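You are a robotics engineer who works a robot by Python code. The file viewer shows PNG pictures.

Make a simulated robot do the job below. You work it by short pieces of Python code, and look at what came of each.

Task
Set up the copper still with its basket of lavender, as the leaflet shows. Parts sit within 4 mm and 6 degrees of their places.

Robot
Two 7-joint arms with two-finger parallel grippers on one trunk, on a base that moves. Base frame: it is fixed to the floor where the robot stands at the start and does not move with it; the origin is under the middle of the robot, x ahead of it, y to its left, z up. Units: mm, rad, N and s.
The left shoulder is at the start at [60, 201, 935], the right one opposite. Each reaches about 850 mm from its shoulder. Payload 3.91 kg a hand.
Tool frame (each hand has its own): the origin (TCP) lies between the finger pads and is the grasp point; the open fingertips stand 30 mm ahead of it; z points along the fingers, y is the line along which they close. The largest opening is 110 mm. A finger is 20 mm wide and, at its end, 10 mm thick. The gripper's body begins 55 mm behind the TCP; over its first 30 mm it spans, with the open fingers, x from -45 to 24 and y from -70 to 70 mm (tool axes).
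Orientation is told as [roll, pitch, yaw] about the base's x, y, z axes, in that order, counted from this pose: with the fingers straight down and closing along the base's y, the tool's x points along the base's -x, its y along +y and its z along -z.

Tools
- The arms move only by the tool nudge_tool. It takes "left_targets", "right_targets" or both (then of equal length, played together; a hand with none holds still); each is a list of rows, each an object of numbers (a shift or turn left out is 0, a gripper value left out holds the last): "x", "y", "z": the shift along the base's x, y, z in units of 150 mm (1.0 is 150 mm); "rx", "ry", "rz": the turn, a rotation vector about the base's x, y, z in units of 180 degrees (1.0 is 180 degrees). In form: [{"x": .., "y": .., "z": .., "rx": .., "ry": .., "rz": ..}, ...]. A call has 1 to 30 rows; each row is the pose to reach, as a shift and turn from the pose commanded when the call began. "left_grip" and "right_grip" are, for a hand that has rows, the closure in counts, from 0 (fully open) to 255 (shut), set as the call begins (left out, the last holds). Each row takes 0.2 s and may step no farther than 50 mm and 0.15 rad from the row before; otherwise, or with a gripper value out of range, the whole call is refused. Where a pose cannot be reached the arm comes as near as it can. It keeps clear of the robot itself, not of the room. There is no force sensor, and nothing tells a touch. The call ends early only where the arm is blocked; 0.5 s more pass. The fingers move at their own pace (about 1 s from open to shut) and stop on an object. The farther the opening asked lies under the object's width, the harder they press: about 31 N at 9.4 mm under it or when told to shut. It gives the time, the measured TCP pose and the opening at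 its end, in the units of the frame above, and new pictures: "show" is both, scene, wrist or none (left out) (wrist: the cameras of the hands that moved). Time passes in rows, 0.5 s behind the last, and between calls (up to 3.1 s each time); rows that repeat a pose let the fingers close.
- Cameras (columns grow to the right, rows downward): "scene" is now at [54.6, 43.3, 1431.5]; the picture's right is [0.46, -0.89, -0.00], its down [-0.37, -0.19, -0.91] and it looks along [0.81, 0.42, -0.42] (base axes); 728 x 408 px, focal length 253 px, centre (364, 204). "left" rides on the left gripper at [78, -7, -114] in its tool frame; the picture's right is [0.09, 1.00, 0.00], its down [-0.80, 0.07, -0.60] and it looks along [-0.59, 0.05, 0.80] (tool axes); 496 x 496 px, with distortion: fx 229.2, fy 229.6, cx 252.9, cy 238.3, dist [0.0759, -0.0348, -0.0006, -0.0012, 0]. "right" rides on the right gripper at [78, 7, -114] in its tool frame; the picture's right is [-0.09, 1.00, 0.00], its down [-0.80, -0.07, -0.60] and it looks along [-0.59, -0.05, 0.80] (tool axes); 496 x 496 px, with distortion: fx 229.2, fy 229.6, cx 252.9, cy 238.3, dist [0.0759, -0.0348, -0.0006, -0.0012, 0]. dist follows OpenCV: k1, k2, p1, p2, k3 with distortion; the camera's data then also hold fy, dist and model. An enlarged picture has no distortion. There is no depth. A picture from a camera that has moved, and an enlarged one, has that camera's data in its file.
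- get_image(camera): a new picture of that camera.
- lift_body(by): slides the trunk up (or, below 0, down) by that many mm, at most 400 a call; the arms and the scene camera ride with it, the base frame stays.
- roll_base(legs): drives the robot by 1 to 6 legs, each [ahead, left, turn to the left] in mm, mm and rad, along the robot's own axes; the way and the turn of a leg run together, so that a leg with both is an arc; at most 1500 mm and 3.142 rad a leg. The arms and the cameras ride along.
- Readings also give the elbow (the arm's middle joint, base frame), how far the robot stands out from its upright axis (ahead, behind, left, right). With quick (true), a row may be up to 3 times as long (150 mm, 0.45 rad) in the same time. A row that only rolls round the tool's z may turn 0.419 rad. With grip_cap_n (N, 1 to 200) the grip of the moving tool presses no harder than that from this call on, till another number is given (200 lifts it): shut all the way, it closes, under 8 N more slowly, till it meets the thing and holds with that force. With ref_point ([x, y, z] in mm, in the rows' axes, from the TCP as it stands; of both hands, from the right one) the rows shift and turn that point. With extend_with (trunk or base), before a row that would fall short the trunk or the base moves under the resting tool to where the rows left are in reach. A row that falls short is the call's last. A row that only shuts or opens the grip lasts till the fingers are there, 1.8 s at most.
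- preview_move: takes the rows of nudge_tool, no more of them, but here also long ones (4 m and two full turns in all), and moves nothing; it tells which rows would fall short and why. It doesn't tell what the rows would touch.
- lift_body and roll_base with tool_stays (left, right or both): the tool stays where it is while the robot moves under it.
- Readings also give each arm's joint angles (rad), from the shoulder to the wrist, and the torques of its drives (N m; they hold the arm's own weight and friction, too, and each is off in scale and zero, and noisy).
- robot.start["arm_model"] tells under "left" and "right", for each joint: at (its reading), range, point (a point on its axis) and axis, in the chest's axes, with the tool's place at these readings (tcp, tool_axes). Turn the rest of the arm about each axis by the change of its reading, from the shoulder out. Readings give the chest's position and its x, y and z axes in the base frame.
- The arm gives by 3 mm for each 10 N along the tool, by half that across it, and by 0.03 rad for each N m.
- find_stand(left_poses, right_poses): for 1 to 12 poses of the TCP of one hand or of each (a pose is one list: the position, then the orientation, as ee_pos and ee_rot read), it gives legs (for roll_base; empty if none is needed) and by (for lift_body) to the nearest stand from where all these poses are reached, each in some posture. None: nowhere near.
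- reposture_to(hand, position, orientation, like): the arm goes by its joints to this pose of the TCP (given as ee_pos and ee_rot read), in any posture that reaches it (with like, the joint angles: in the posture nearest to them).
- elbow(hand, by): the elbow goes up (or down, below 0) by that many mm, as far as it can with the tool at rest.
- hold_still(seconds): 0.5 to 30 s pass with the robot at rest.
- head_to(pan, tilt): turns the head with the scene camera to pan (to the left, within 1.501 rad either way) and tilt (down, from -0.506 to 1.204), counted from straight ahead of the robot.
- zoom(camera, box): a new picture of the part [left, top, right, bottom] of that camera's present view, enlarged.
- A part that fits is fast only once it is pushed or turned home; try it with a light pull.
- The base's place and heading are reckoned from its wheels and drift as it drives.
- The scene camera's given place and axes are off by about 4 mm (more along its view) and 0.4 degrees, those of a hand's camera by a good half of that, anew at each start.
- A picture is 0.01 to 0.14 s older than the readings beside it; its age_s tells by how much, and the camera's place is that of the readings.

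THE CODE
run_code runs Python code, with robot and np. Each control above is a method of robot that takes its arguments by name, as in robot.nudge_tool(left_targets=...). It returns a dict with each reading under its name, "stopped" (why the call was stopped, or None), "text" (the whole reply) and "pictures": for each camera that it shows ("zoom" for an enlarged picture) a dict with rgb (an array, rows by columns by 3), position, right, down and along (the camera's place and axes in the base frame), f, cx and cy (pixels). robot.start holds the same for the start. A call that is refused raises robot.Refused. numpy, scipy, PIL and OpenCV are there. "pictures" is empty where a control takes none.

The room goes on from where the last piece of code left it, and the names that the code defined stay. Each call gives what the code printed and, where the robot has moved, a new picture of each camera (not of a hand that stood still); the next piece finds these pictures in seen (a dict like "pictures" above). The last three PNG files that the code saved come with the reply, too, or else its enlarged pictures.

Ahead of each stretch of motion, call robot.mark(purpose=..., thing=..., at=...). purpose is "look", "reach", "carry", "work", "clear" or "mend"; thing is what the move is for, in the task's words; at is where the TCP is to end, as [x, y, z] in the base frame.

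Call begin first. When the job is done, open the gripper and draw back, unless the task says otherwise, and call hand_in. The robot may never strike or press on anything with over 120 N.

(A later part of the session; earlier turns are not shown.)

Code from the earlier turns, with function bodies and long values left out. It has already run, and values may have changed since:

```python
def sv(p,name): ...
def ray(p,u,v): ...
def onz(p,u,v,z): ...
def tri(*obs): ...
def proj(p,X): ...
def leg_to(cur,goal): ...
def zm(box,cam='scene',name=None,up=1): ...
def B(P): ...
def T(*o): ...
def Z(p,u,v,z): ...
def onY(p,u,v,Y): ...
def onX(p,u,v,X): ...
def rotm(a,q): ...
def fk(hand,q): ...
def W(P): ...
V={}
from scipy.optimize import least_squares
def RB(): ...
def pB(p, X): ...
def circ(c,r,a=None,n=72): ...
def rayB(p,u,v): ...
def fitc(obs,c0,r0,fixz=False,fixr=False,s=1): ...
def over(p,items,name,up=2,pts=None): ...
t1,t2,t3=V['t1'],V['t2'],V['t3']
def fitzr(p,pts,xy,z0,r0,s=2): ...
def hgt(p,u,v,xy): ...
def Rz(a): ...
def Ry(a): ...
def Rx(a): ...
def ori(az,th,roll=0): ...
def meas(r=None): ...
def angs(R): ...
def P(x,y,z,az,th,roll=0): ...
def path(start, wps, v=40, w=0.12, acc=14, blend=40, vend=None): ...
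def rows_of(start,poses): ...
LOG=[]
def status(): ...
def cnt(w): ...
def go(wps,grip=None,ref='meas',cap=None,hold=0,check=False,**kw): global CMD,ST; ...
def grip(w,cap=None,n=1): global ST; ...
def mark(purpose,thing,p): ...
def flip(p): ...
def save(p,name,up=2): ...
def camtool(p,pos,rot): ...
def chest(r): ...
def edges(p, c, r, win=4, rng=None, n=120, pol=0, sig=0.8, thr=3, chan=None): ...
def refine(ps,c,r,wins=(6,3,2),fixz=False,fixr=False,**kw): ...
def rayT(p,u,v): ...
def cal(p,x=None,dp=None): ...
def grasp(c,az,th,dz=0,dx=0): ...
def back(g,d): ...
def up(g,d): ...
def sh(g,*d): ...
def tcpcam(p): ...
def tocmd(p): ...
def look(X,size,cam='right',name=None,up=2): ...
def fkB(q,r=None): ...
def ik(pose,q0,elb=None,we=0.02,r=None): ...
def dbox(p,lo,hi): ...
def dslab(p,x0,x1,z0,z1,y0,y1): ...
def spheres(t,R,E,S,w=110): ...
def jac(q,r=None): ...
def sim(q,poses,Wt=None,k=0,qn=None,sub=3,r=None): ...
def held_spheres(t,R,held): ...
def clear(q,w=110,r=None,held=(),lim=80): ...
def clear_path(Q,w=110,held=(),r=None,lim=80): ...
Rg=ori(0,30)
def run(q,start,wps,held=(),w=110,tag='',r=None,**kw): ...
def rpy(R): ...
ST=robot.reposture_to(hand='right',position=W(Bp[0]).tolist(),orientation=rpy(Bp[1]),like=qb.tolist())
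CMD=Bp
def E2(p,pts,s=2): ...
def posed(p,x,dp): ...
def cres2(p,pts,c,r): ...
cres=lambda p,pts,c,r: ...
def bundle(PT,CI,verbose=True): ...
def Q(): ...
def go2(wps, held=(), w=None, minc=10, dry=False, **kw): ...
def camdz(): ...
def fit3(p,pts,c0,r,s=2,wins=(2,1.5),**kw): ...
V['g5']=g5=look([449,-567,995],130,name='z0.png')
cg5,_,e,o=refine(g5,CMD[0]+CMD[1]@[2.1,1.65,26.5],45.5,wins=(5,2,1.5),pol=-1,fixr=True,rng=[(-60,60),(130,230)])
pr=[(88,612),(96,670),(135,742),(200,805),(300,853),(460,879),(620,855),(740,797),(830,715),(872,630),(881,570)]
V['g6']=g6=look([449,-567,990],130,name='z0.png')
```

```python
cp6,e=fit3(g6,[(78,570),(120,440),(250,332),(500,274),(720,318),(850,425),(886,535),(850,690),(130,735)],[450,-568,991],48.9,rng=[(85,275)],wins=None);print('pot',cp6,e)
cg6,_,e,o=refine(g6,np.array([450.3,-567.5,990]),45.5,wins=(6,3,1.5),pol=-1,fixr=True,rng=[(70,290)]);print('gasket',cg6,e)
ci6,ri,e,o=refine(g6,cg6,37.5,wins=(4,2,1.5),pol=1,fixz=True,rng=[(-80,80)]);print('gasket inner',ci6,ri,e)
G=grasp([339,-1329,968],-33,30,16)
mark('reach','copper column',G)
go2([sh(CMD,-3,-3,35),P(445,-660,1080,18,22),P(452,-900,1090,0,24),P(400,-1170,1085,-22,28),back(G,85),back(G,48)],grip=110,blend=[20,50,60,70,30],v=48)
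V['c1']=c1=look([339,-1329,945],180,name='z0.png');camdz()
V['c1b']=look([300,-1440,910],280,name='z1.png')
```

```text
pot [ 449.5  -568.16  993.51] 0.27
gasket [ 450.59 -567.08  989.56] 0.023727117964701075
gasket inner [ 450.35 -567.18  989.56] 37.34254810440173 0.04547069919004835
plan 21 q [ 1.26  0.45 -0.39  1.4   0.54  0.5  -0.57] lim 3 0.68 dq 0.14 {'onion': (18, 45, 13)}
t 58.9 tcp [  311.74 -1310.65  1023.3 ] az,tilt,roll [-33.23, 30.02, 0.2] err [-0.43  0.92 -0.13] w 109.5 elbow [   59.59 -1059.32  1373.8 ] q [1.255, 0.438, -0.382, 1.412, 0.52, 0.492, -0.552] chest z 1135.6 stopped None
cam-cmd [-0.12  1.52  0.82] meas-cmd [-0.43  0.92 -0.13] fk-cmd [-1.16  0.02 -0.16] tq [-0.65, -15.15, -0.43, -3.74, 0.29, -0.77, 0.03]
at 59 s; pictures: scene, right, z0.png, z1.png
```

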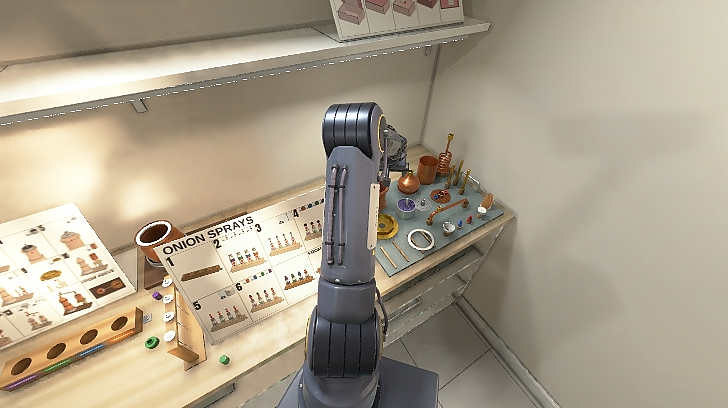

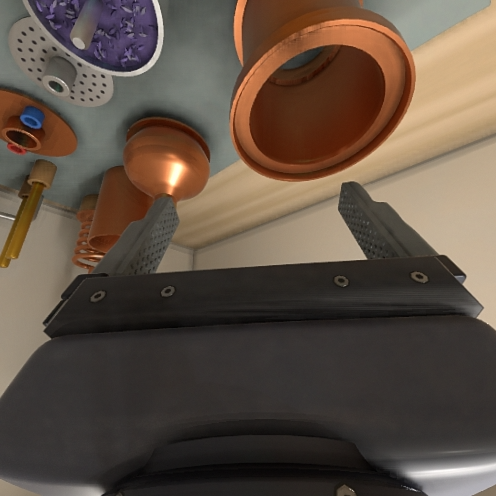

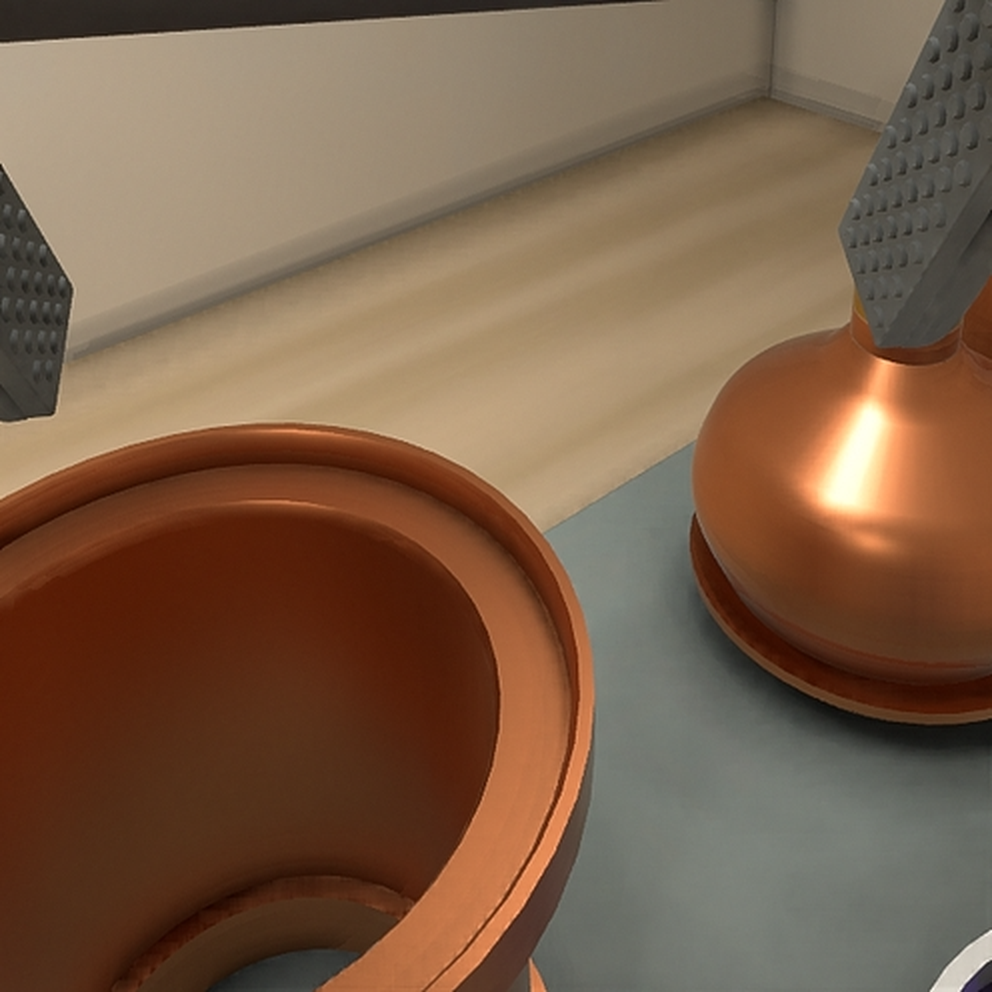

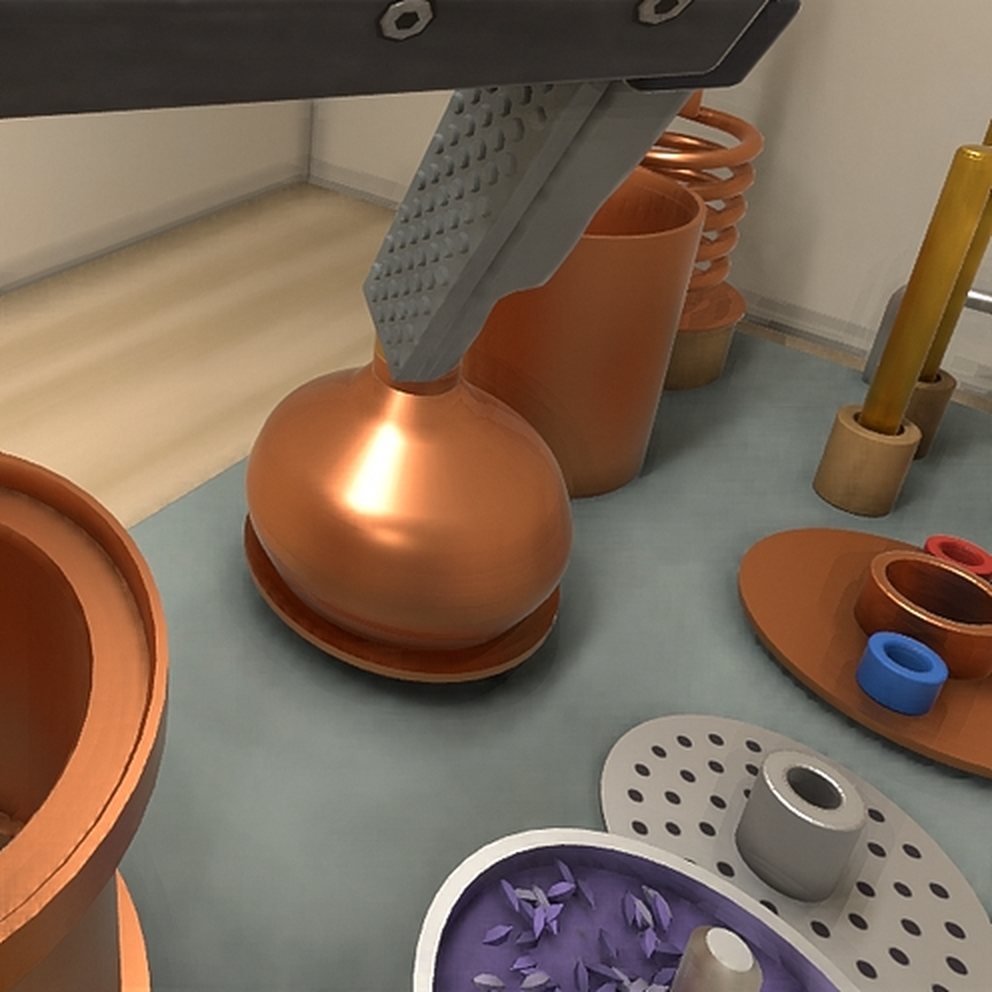

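```python
V['c2']=c2=look([305,-1255,950],170,name='z0.png')
V['c2s']=look([300,-1290,930],500,cam='scene',name='z1.png')
f=robot.get_image(camera='right')['pictures']['right'];save(flip(f),'z2.png')
print(G[0],CMD[0],[ (round(p[0][0]),round(p[0][1]),round(p[0][2])) for p in path(LOG[-2][0],[sh(LOG[-2][0],-3,-3,35),P(445,-660,1080,18,22),P(452,-900,1090,0,24),P(400,-1170,1085,-22,28),back(G,85),back(G,48)],blend=[20,50,60,70,30],v=48)])
print(ST['text'])
```

```text
[  332.29 -1324.64   981.86] [  312.16 -1311.57  1023.43] [(443, -572, 1031), (442, -576, 1051), (442, -605, 1066), (444, -651, 1076), (446, -698, 1081), (447, -745, 1084), (449, -792, 1085), (450, -839, 1087), (450, -886, 1089), (445, -932, 1089), (437, -979, 1089), (428, -1025, 1088), (419, -1071, 1087), (410, -1117, 1086), (395, -1162, 1083), (373, -1203, 1077), (345, -1240, 1069), (316, -1276, 1061), (302, -1303, 1047), (309, -1310, 1029), (312, -1312, 1023)]
time: 58.9
left_ee_pos: [353.2, 130.2, 1335.2]
left_ee_rot: [0.001, 0.003, 1.624]
left_grip_width: 110.1
left_joint angles: [0.019, 0.003, -0.005, 1.258, -0.365, 1.852, -0.131]
left_joint torques: [-1.97, -5.14, 1.79, -5.23, 0.0, -0.13, -0.02]
left_elbow: [406.5, -163.1, 1452.5]
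right_ee_pos: [1512.2, -62.8, 1023.3]
right_ee_rot: [0.004, -0.524, 0.265]
right_grip_width: 109.5
right_joint angles: [1.255, 0.438, -0.382, 1.412, 0.52, 0.492, -0.552]
right_joint torques: [-0.65, -15.15, -0.43, -3.74, 0.29, -0.77, 0.03]
right_elbow: [1156.9, -85.3, 1373.8]
right joints allow a turn about the tool's z of: [3.84, -3.491]
trunk travel left (down, up): [-580.0, 10.0]
robot x, y, heading: [727.2, -207.0, 1.623]
stands out: [405.0, 287.0, 425.0, 829.0]
chest position: [727.2, -208.9, 1135.6]
chest axes: [[-0.0526, 0.9986, -0.0007], [-0.9986, -0.0526, 0.0008], [0.0008, 0.0007, 1.0]]
head pan, tilt: [-1.3, 0.799]
at 59 s; pictures: z0.png, z1.png, z2.png
```

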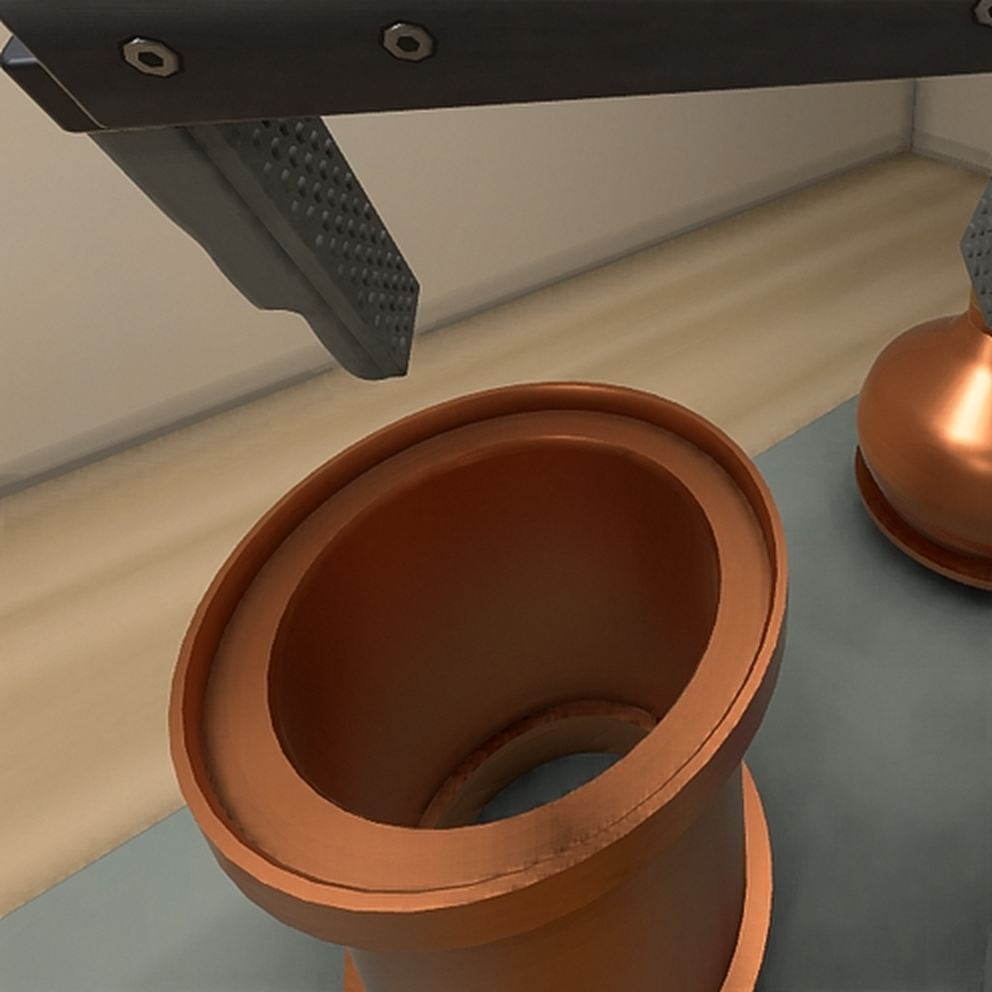

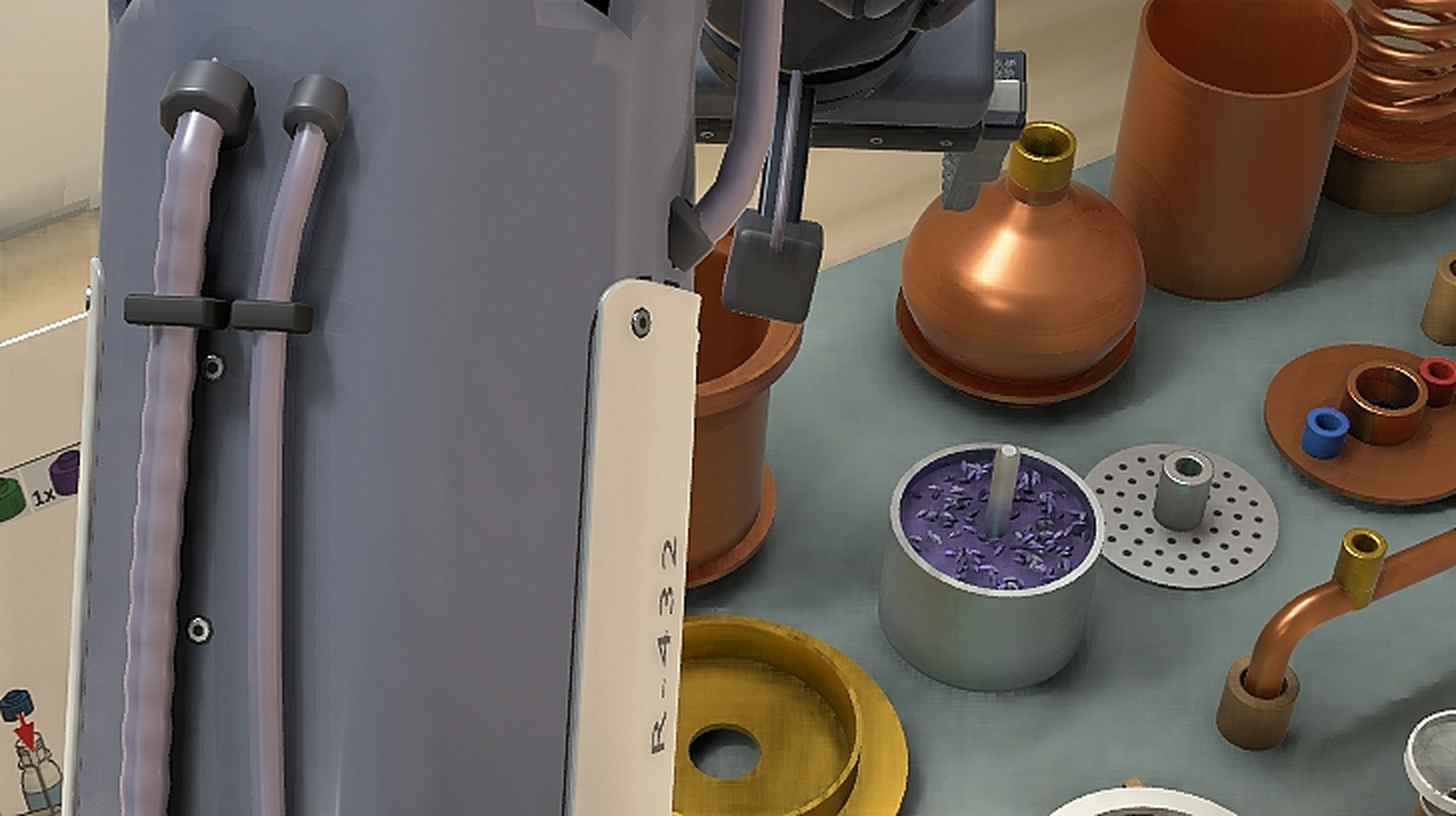

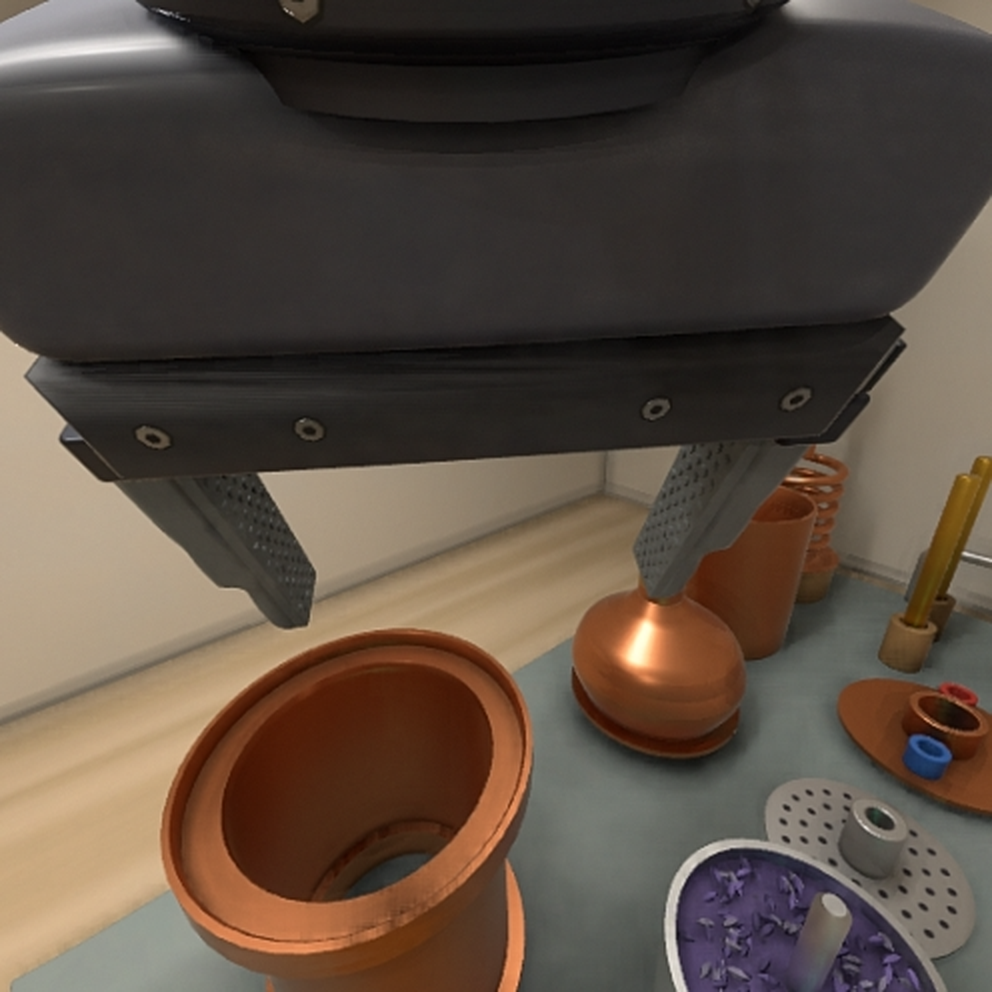

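```python
pr=[(169,720),(200,600),(290,490),(420,412),(560,381),(690,405),(770,485),(789,580),(745,720),(630,835),(500,895),(380,912),(270,890),(195,820)]
cc,e=fit3(c2,pr,[305,-1255,970],48.9,wins=None);print(cc,e)
print('bore',fitzr(c2,[(268,690),(320,565),(440,470),(560,440),(670,470),(720,570),(670,710),(540,805),(410,828),(305,785)],cc,965,37))
print('foot',fitzr(c2,[(745,765),(768,830),(771,900),(755,975),(343,985)],cc,875,45))
print('ledge',fitzr(c2,[(425,810),(480,745),(560,706),(640,707)],cc,880,37),'hole bottom',fitzr(c2,[(482,818),(530,775),(590,752),(620,755)],cc,864,30))
c1b=V['c1b']
print('dome foot',fitc([E2(c1b,[(245,530),(275,605),(350,660),(440,678),(520,660),(558,605)])],[327,-1440,875],45.5,fixr=True))
print('sieve',fitc([E2(c1b,[(602,790),(625,735),(690,714),(790,738),(890,805),(975,915)])],[220,-1435,868],35.3,fixr=True))
print('scene dome',fitc([E2(t1,[(818,312),(850,380),(950,415),(1040,388),(1077,335)])],[330,-1470,875],45,fixz=True),fitc([E2(V['c2s'],[(896,310),(925,370),(1015,403),(1100,380),(1137,325)])],[330,-1470,875],45,fixz=True))
```

```text
[  316.4  -1269.97   971.59] 0.22
bore (array([964.83,  37.05]), np.float64(0.7542982869759067))
foot (array([880.64,  44.46]), np.float64(0.450727821258447))
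ledge (array([875.04,  39.33]), np.float64(0.2897804478147939)) hole bottom (array([865.35,  31.53]), np.float64(0.6208478882210475))
dome foot (array([  329.  , -1441.96,   873.48]), 45.5, 0.17246529317774578)
sieve (array([  225.5 , -1442.06,   858.47]), 35.3, 0.17220312415916933)
scene dome (array([  331.7 , -1445.12,   875.  ]), np.float64(45.79235434381226), 0.931901620080433) (array([  331.93, -1445.36,   875.  ]), np.float64(45.95470324763064), 0.9290276675691017)
at 59 s; pictures: none, as the robot has not moved
```

```python
G=grasp(cc+[0,0,-4],-33,30,16)
mark('reach','copper column',G)
go2([back(G,42)],v=30)
V['c3']=c3=look(cc-[0,0,25],180,name='z0.png')
cc3,_,e,o=refine(c3,cc,48.9,wins=(10,4,1.5),fixr=True,rng=[(80,280)]);print(cc3,e)
over(c3,[circ(cc3,48.9)],'z0.png',pts=o[0][1])
if np.linalg.norm(cc3-cc)<3.5 and e<0.3:
    G=grasp(cc3+[0,0,-4],-33,30,16);go2([G],v=20);grip(0,cap=30)
    V['c4']=c4=look(cc3-[0,0,40],180,name='z1.png');camdz()
```

```text
plan 5 q [ 1.11  0.33 -0.42  1.64  0.46  0.35 -0.48] lim 3 1.01 dq 0.08 {}
t 60.5 tcp [  292.84 -1254.08  1016.8 ] az,tilt,roll [-33.23, 30.02, 0.2] err [ 0.76  0.09 -1.02] w 109.5 elbow [   39.48 -1031.59  1403.  ] q [1.124, 0.332, -0.414, 1.641, 0.463, 0.351, -0.487] chest z 1135.6 stopped None
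[  316.13 -1268.65   971.25] 0.044921977168723266
plan 4 q [ 1.19  0.44 -0.35  1.57  0.52  0.31 -0.54] lim 3 1.02 dq 0.04 {}
t 61.5 tcp [  309.02 -1262.73   980.2 ] az,tilt,roll [-33.23, 30.02, 0.2] err [-0.39  1.56 -0.91] w 109.5 elbow [   66.19 -1046.41  1373.  ] q [1.192, 0.443, -0.344, 1.574, 0.527, 0.307, -0.538] chest z 1135.6 stopped None
t 62.7 tcp [  308.66 -1262.92   980.6 ] az,tilt,roll [-33.2, 29.91, 0.05] err [-0.76  1.37 -0.51] w 97.9 elbow [   64.83 -1048.95  1377.6 ] q [1.192, 0.443, -0.346, 1.574, 0.525, 0.309, -0.536] chest z 1135.6 stopped None
cam-cmd [0.3  0.69 1.78] meas-cmd [-0.76  1.37 -0.51] fk-cmd [-0.94 -0.95  0.5 ] tq [-0.04, -15.72, -0.52, -3.69, 0.2, -0.87, -0.04]
at 63 s; pictures: scene, right, z0.png, z1.png
```

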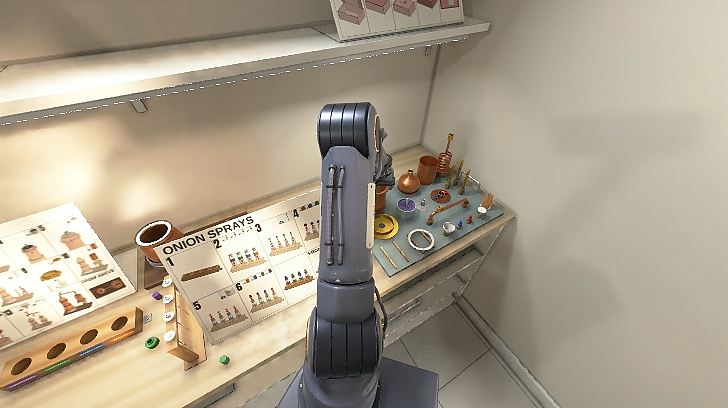

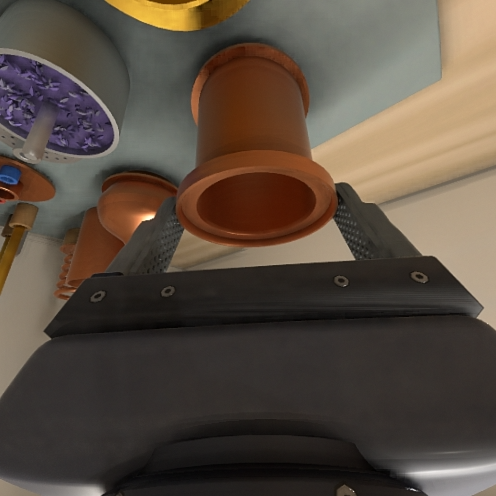

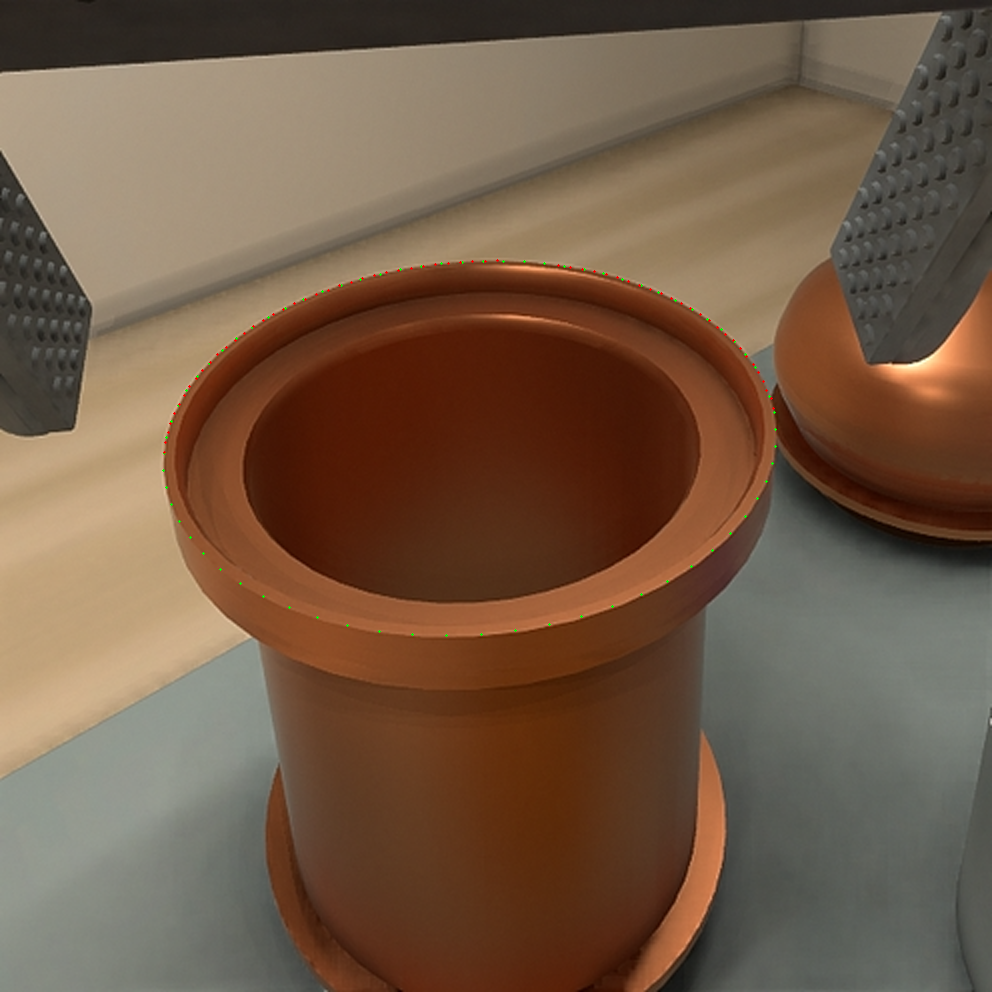

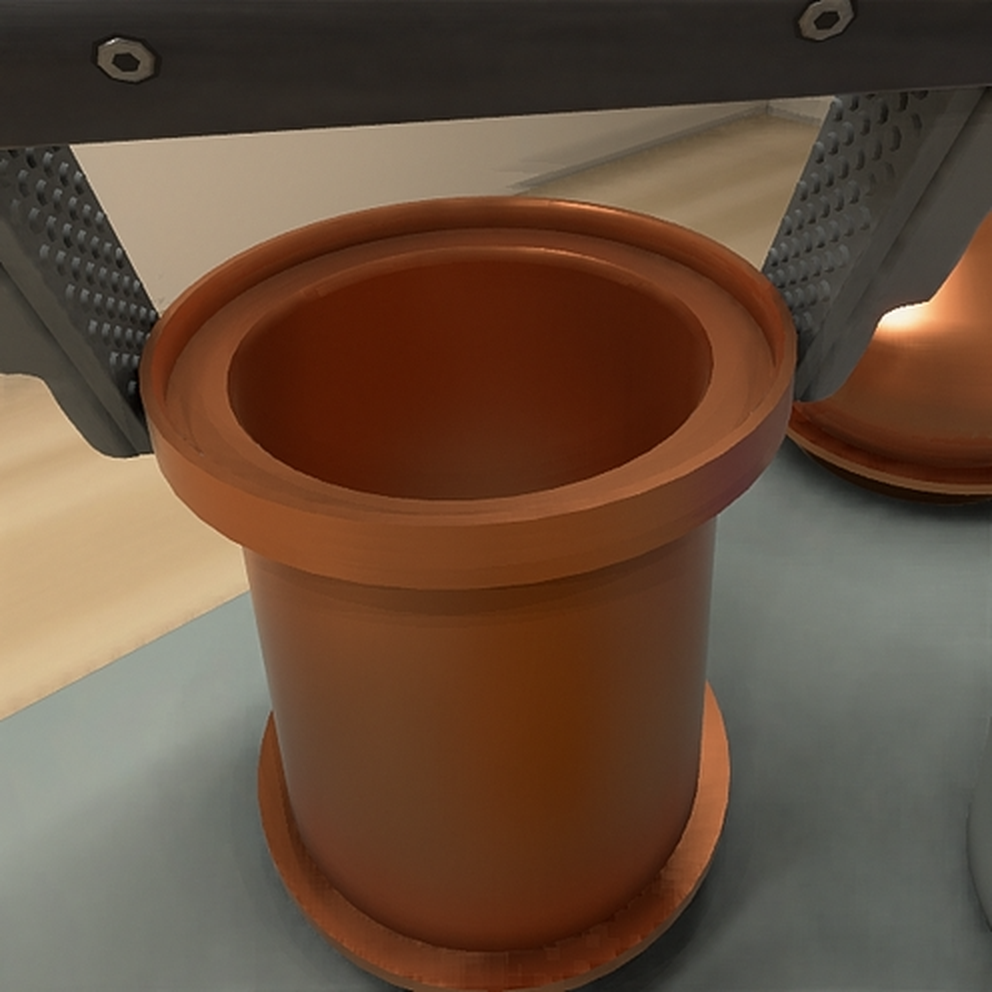

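```python
cc4,_,e,o=refine(c4,cc3,48.9,wins=(6,3,1.5),fixr=True,rng=[(80,280)]);print(cc4,e,CMD[1].T@(cc4-CMD[0]))
print('foot top',fitzr(c4,[(272,715),(258,785),(272,870),(330,945),(400,978),(570,972),(660,915),(715,840),(730,770),(712,690)],cc4,878,45))
print('foot c3',fitzr(c3,[(278,770),(265,830),(278,905),(320,970),(690,935),(720,870),(726,810),(706,740)],cc3,878,45))
HT=CMD[1].T@(cc4-CMD[0])
def over_at(xy,z,az,th,ht): 
    R=ori(az,th);return (np.array([xy[0],xy[1],z])-R@ht,R)
STK=np.array([450.3,-567.4])
Hv=over_at(STK,1112,25,30,HT);print(Hv[0])
HC=[(*(Rg.T@np.array([8,0,-35])),52),(*(Rg.T@np.array([8,0,-80])),48)]
mark('carry','copper column onto the pot',sh(Hv,0,0,-27))
go2([up(CMD,70),P(415,-1180,1095,-24,30),P(455,-900,1105,0,30),P(445,-700,1120,18,30),Hv],HC,blend=[40,70,60,50],v=44)
V['c5']=c5=look([450,-567,1045],190,name='z0.png');camdz()
V['c5b']=c5b=look([450,-567,1000],130,name='z1.png')
```

```text
[  316.56 -1268.7    970.49] 0.16168518215151123 [-1.96  0.19 13.39]
foot top (array([878.16,  44.81]), np.float64(0.8969006561118117))
foot c3 (array([878.97,  44.77]), np.float64(0.44751721250232296))
[ 442.77 -571.12 1122.62]
plan 22 q [-0.07  0.87 -0.42  0.82 -0.11  0.91  0.17] lim 3 0.78 dq 0.11 {'onion': (31, 45, 6), 'shelf': (31, 21, 20)}
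t 68.3 tcp [ 443.31 -570.71 1122.2 ] az,tilt,roll [24.98, 30.08, 0.2] err [ 0.54  0.41 -0.42] w 97.9 elbow [  86.18 -783.18 1346.7 ] q [-0.073, 0.862, -0.44, 0.833, -0.094, 0.901, 0.168] chest z 1134.6 stopped None
cam-cmd [1.07 0.94 1.25] meas-cmd [ 0.54  0.41 -0.42] fk-cmd [ 1.43 -0.38  0.39] tq [-8.19, -17.32, 0.28, -5.65, 0.01, -1.08, -0.04]
at 68 s; pictures: scene, right, z0.png, z1.png
```

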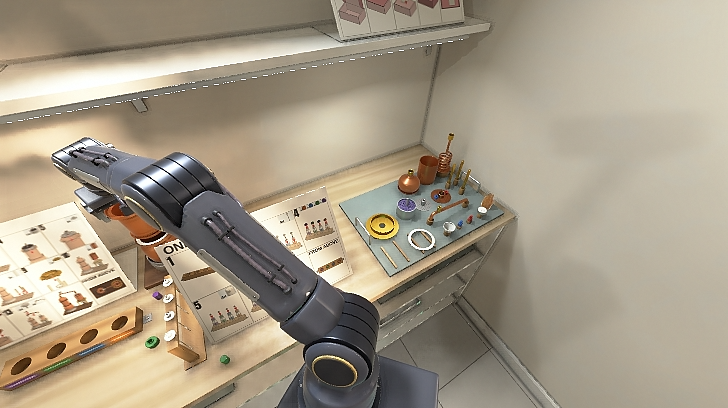

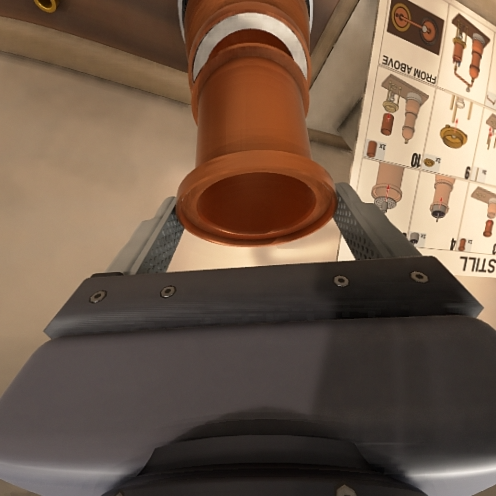

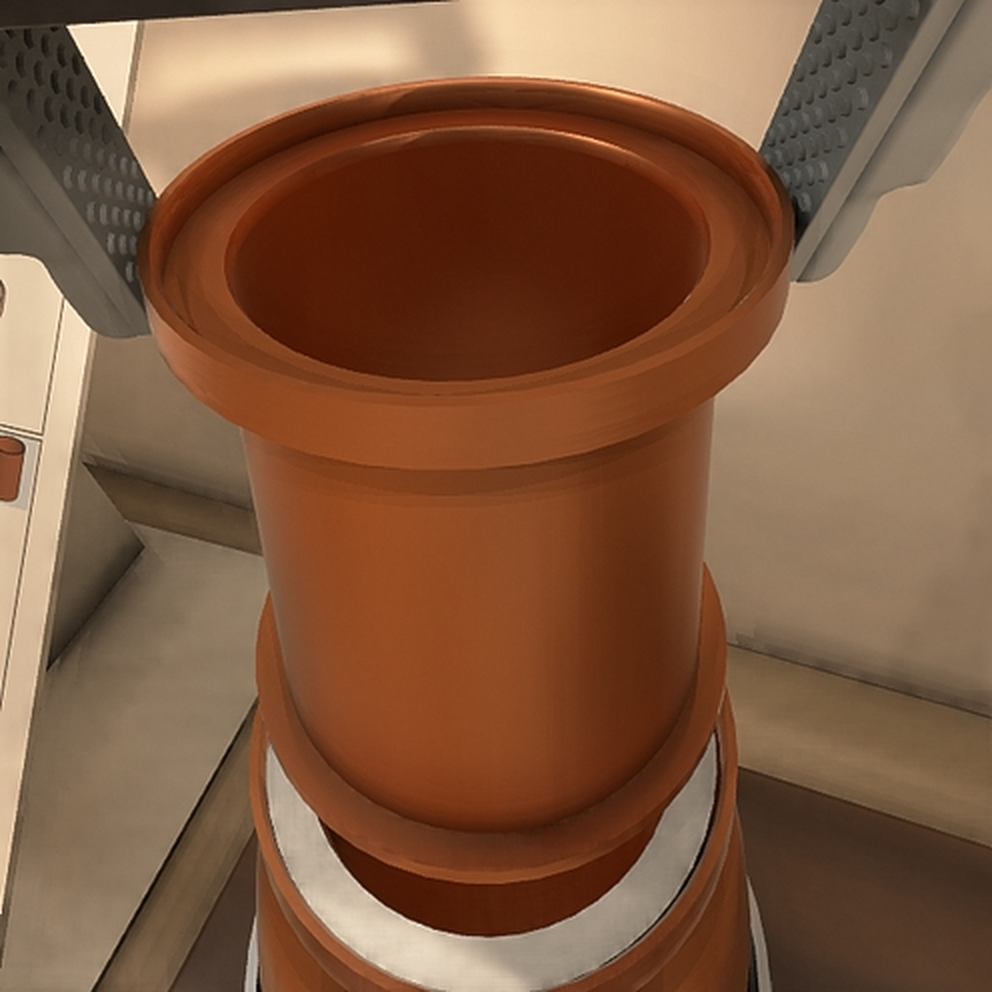

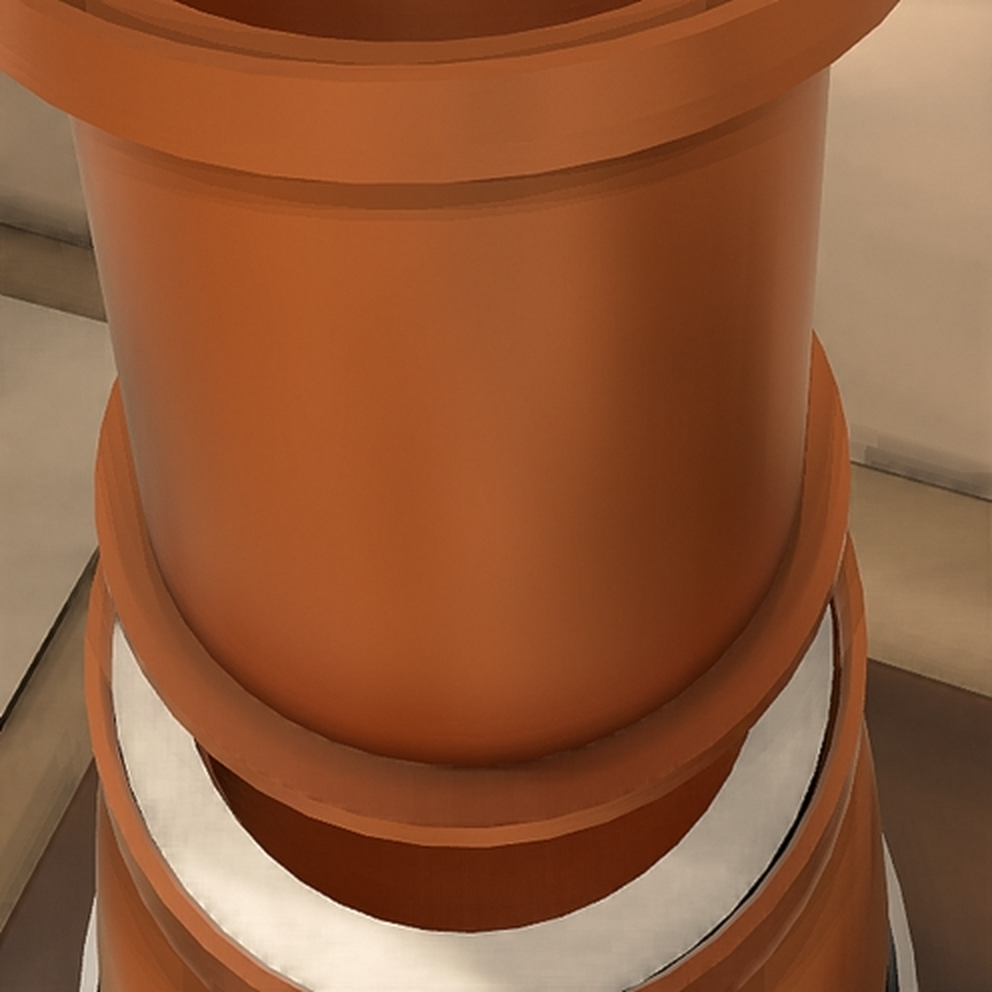

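```python
ct,_,e,o=refine(c5,CMD[0]+CMD[1]@HT,48.9,wins=(5,3,1.5),fixr=True,rng=[(95,265)]);print('top',ct,e)
print('top manual',fit3(c5,[(137,255),(180,165),(310,98),(480,76),(650,97),(760,158),(795,225),(745,315),(600,385),(450,404),(300,385),(190,335)],ct,48.9,wins=None))
fp=[(118,380),(97,470),(98,545),(300,788),(400,822),(490,828),(580,813),(680,770),(848,510),(845,420),(815,335)]
for r_ in(44.5,44.8,45.2,45.5):print('foot',r_,fit3(c5b,fp,ct-[0,0,92],r_,wins=None))
gi,_,e,oi=refine(c5b,np.array([450.4,-567.2,989.6]),37.4,wins=(6,3,1.5),fixr=True,rng=[(-58,58)],pol=1);print('gasket inner',gi,e)
go_,_,e,oo=refine(c5b,gi,45.5,wins=(4,2,1.5),fixr=True,rng=[(-88,-55),(55,88)],pol=-1);print('gasket outer',go_,e)
S=least_squares(lambda c:np.r_[cres(c5b,oi[0][1],c,37.4),cres(c5b,oo[0][1],c,45.5)],gi,loss='soft_l1',f_scale=.2);print('gasket',S.x)
over(c5b,[circ(S.x,45.5),circ(S.x,37.4),circ(ct-[0,0,92.3],44.8)],'z0.png')
```

```text
top [ 450.47 -567.37 1111.95] 0.2759386469408289
top manual (array([ 450.78, -567.26, 1112.03]), 0.45)
foot 44.5 (array([ 449.92, -567.42, 1020.22]), 0.15)
foot 44.8 (array([ 450.72, -567.08, 1019.14]), 0.15)
foot 45.2 (array([ 451.79, -566.63, 1017.69]), 0.16)
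foot 45.5 (array([ 452.59, -566.29, 1016.61]), 0.16)
gasket inner [ 449.03 -566.2   989.13] 0.022333174004796532
gasket outer [ 449.15 -566.16  989.18] 0.03249509050391664
gasket [ 449.11 -566.17  988.95]
at 68 s; pictures: z0.png
```

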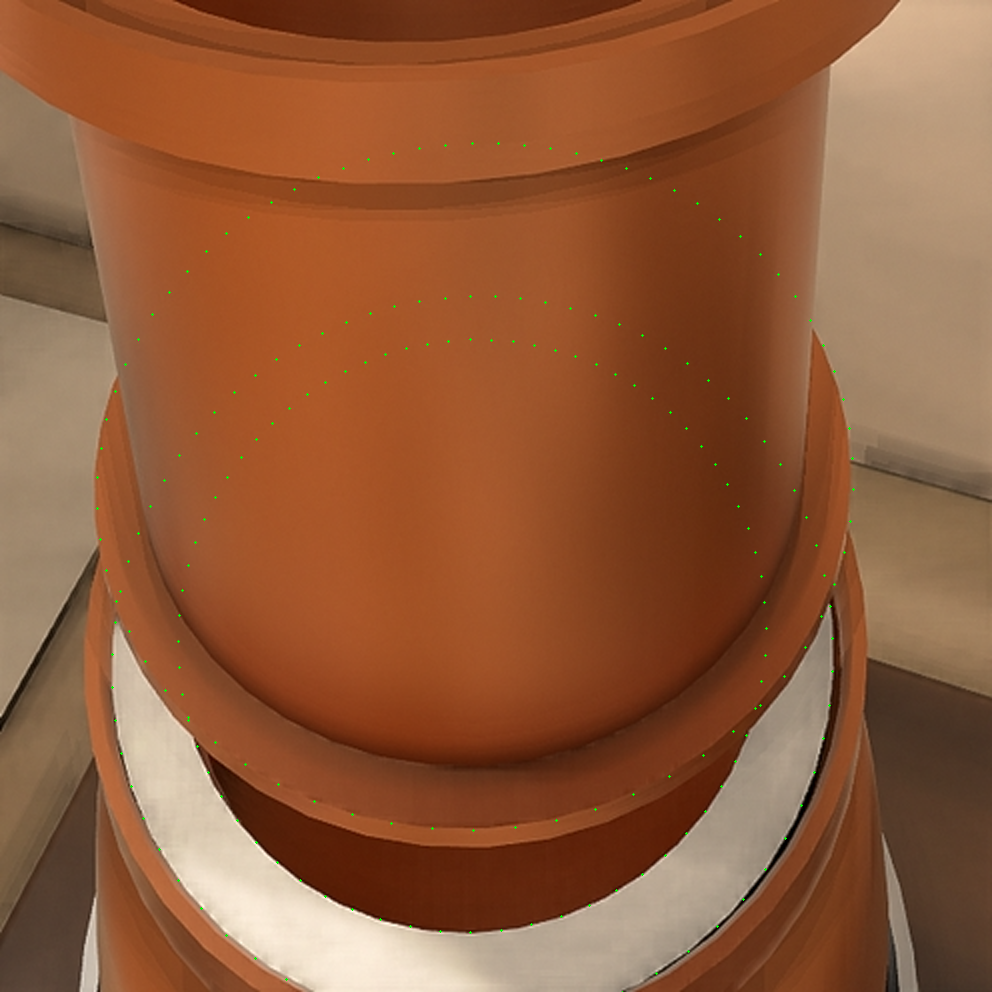

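```python
go2([sh(CMD,-1.3,0.6,-8),sh(CMD,-1.3,0.6,-30)],v=9,acc=7,blend=3)
V['c6']=c6=look([450,-567,1025],180,name='z0.png');camdz()
V['c6b']=c6b=look([450,-567,990],130,name='z1.png')
```

```text
plan 5 q [-0.07  0.88 -0.44  0.9  -0.1   0.82  0.18] lim 3 0.81 dq 0.02 {'shelf': (34, 21, 0), 'onion': (44, 45, 4)}
t 69.5 tcp [ 441.62 -571.67 1096.  ] az,tilt,roll [24.78, 30.6, 0.05] err [ 0.15 -1.15  3.38] w 97.9 elbow [  88.57 -781.2  1346.6 ] q [-0.07, 0.876, -0.442, 0.897, -0.098, 0.815, 0.178] chest z 1134.7 stopped None
cam-cmd [ 0.63 -1.14  4.59] meas-cmd [ 0.15 -1.15  3.38] fk-cmd [ 1.66 -0.4   4.42] tq [-7.31, -14.12, 0.77, -3.46, 0.2, 0.33, 0.08]
at 69 s; pictures: scene, right, z0.png, z1.png
```

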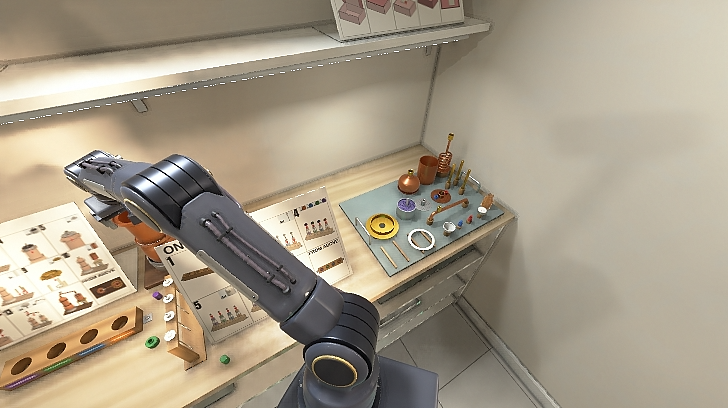

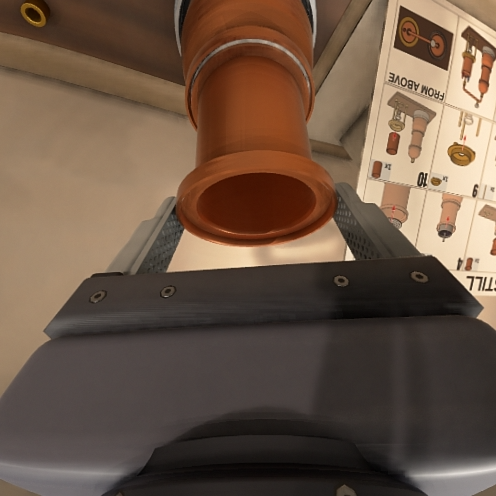

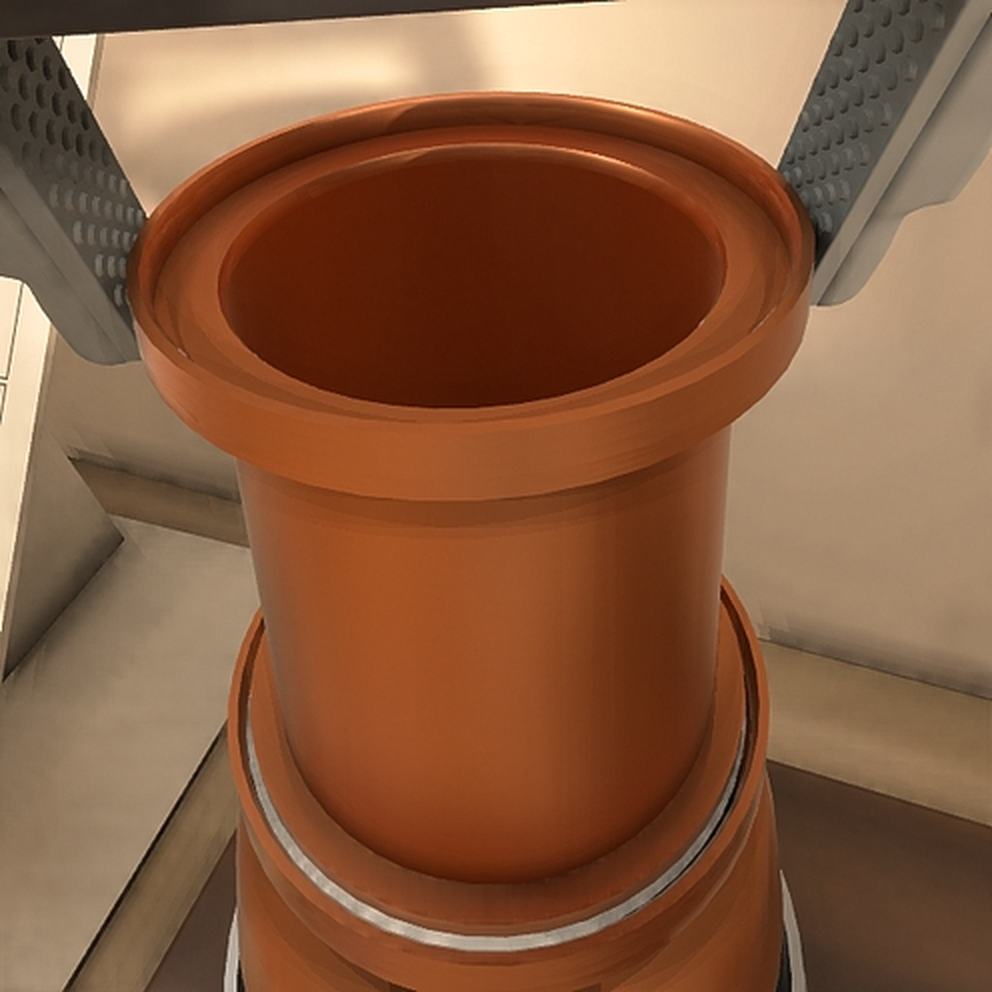

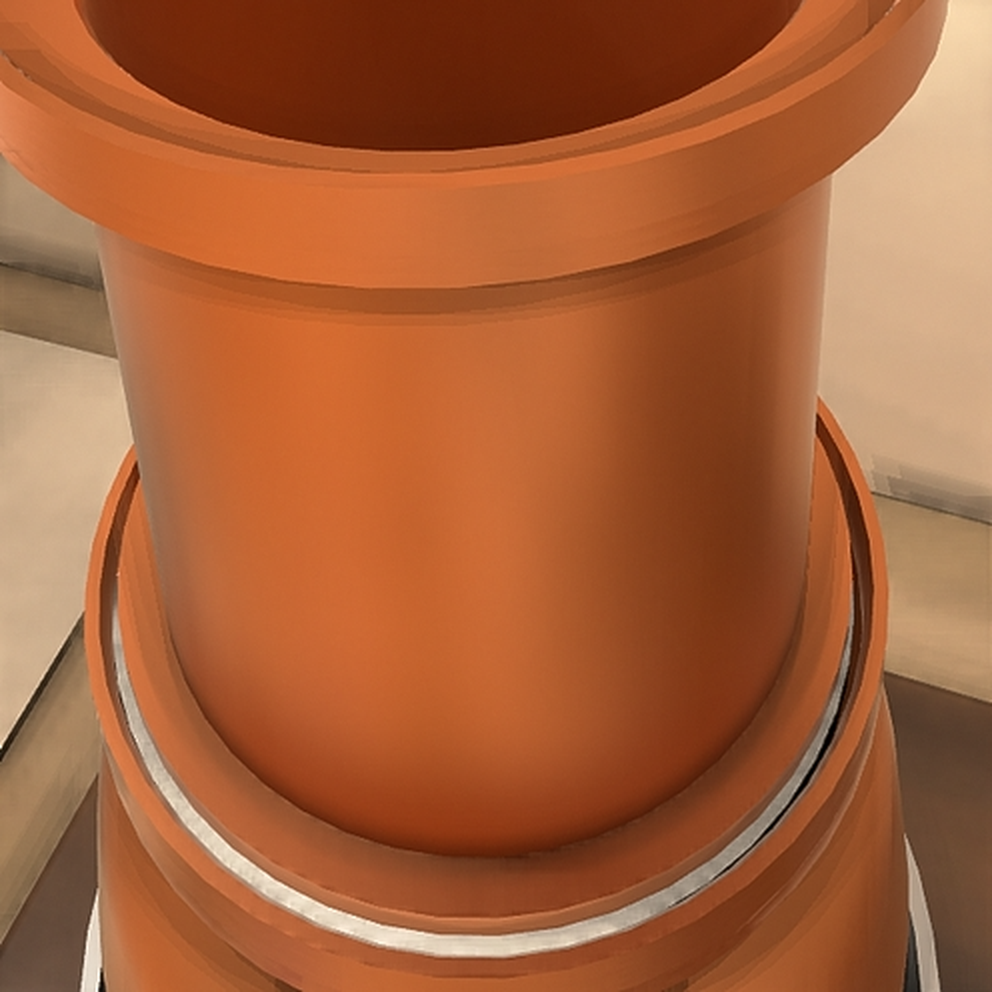

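```python
fb_,_,e,o=refine(c6b,np.array([450.5,-566.5,987.]),44.8,wins=(8,4,2),fixr=True,rng=[(-80,80)],pol=1,chan=[0,0,1]);print('flange bottom edge',fb_,e)
print('flange top',fit3(c6b,[(135,490),(119,570),(122,660),(200,795),(300,872),(400,907),(480,916),(600,898),(700,845),(790,755),(845,640),(849,540),(820,455)],[450,-567,990],44.8,wins=None))
pp,_,e,o2=refine(c6b,np.array([449.3,-566.6,988.5]),48.9,wins=(6,3,1.5),fixr=True,rng=[(75,135),(225,285)]);print('pot',pp,e)
print('pot manual',fit3(c6b,[(135,448),(100,520),(84,610),(95,710),(200,875),(300,940),(480,976),(640,945),(780,850),(865,730),(887,610),(870,490),(820,400)],[450,-567,990],48.9,wins=None))
ct6,_,e,o3=refine(c6,CMD[0]+CMD[1]@HT,48.9,wins=(8,3,1.5),fixr=True,rng=[(95,265)]);print('top',ct6,e)
over(c6b,[circ(fb_,44.8),circ(pp,48.9)],'z0.png',pts=o[0][1])
```

```text
flange bottom edge [ 449.65 -566.27  986.68] 0.059466254179658985
flange top (array([ 449.9 , -566.17,  989.4 ]), 0.22)
pot [ 447.18 -568.07  987.63] 0.17236545348545296
pot manual (array([ 449.59, -566.48,  987.95]), 0.18)
top [ 453.6  -565.84 1080.44] 0.18846574973897173
at 69 s; pictures: z0.png
```

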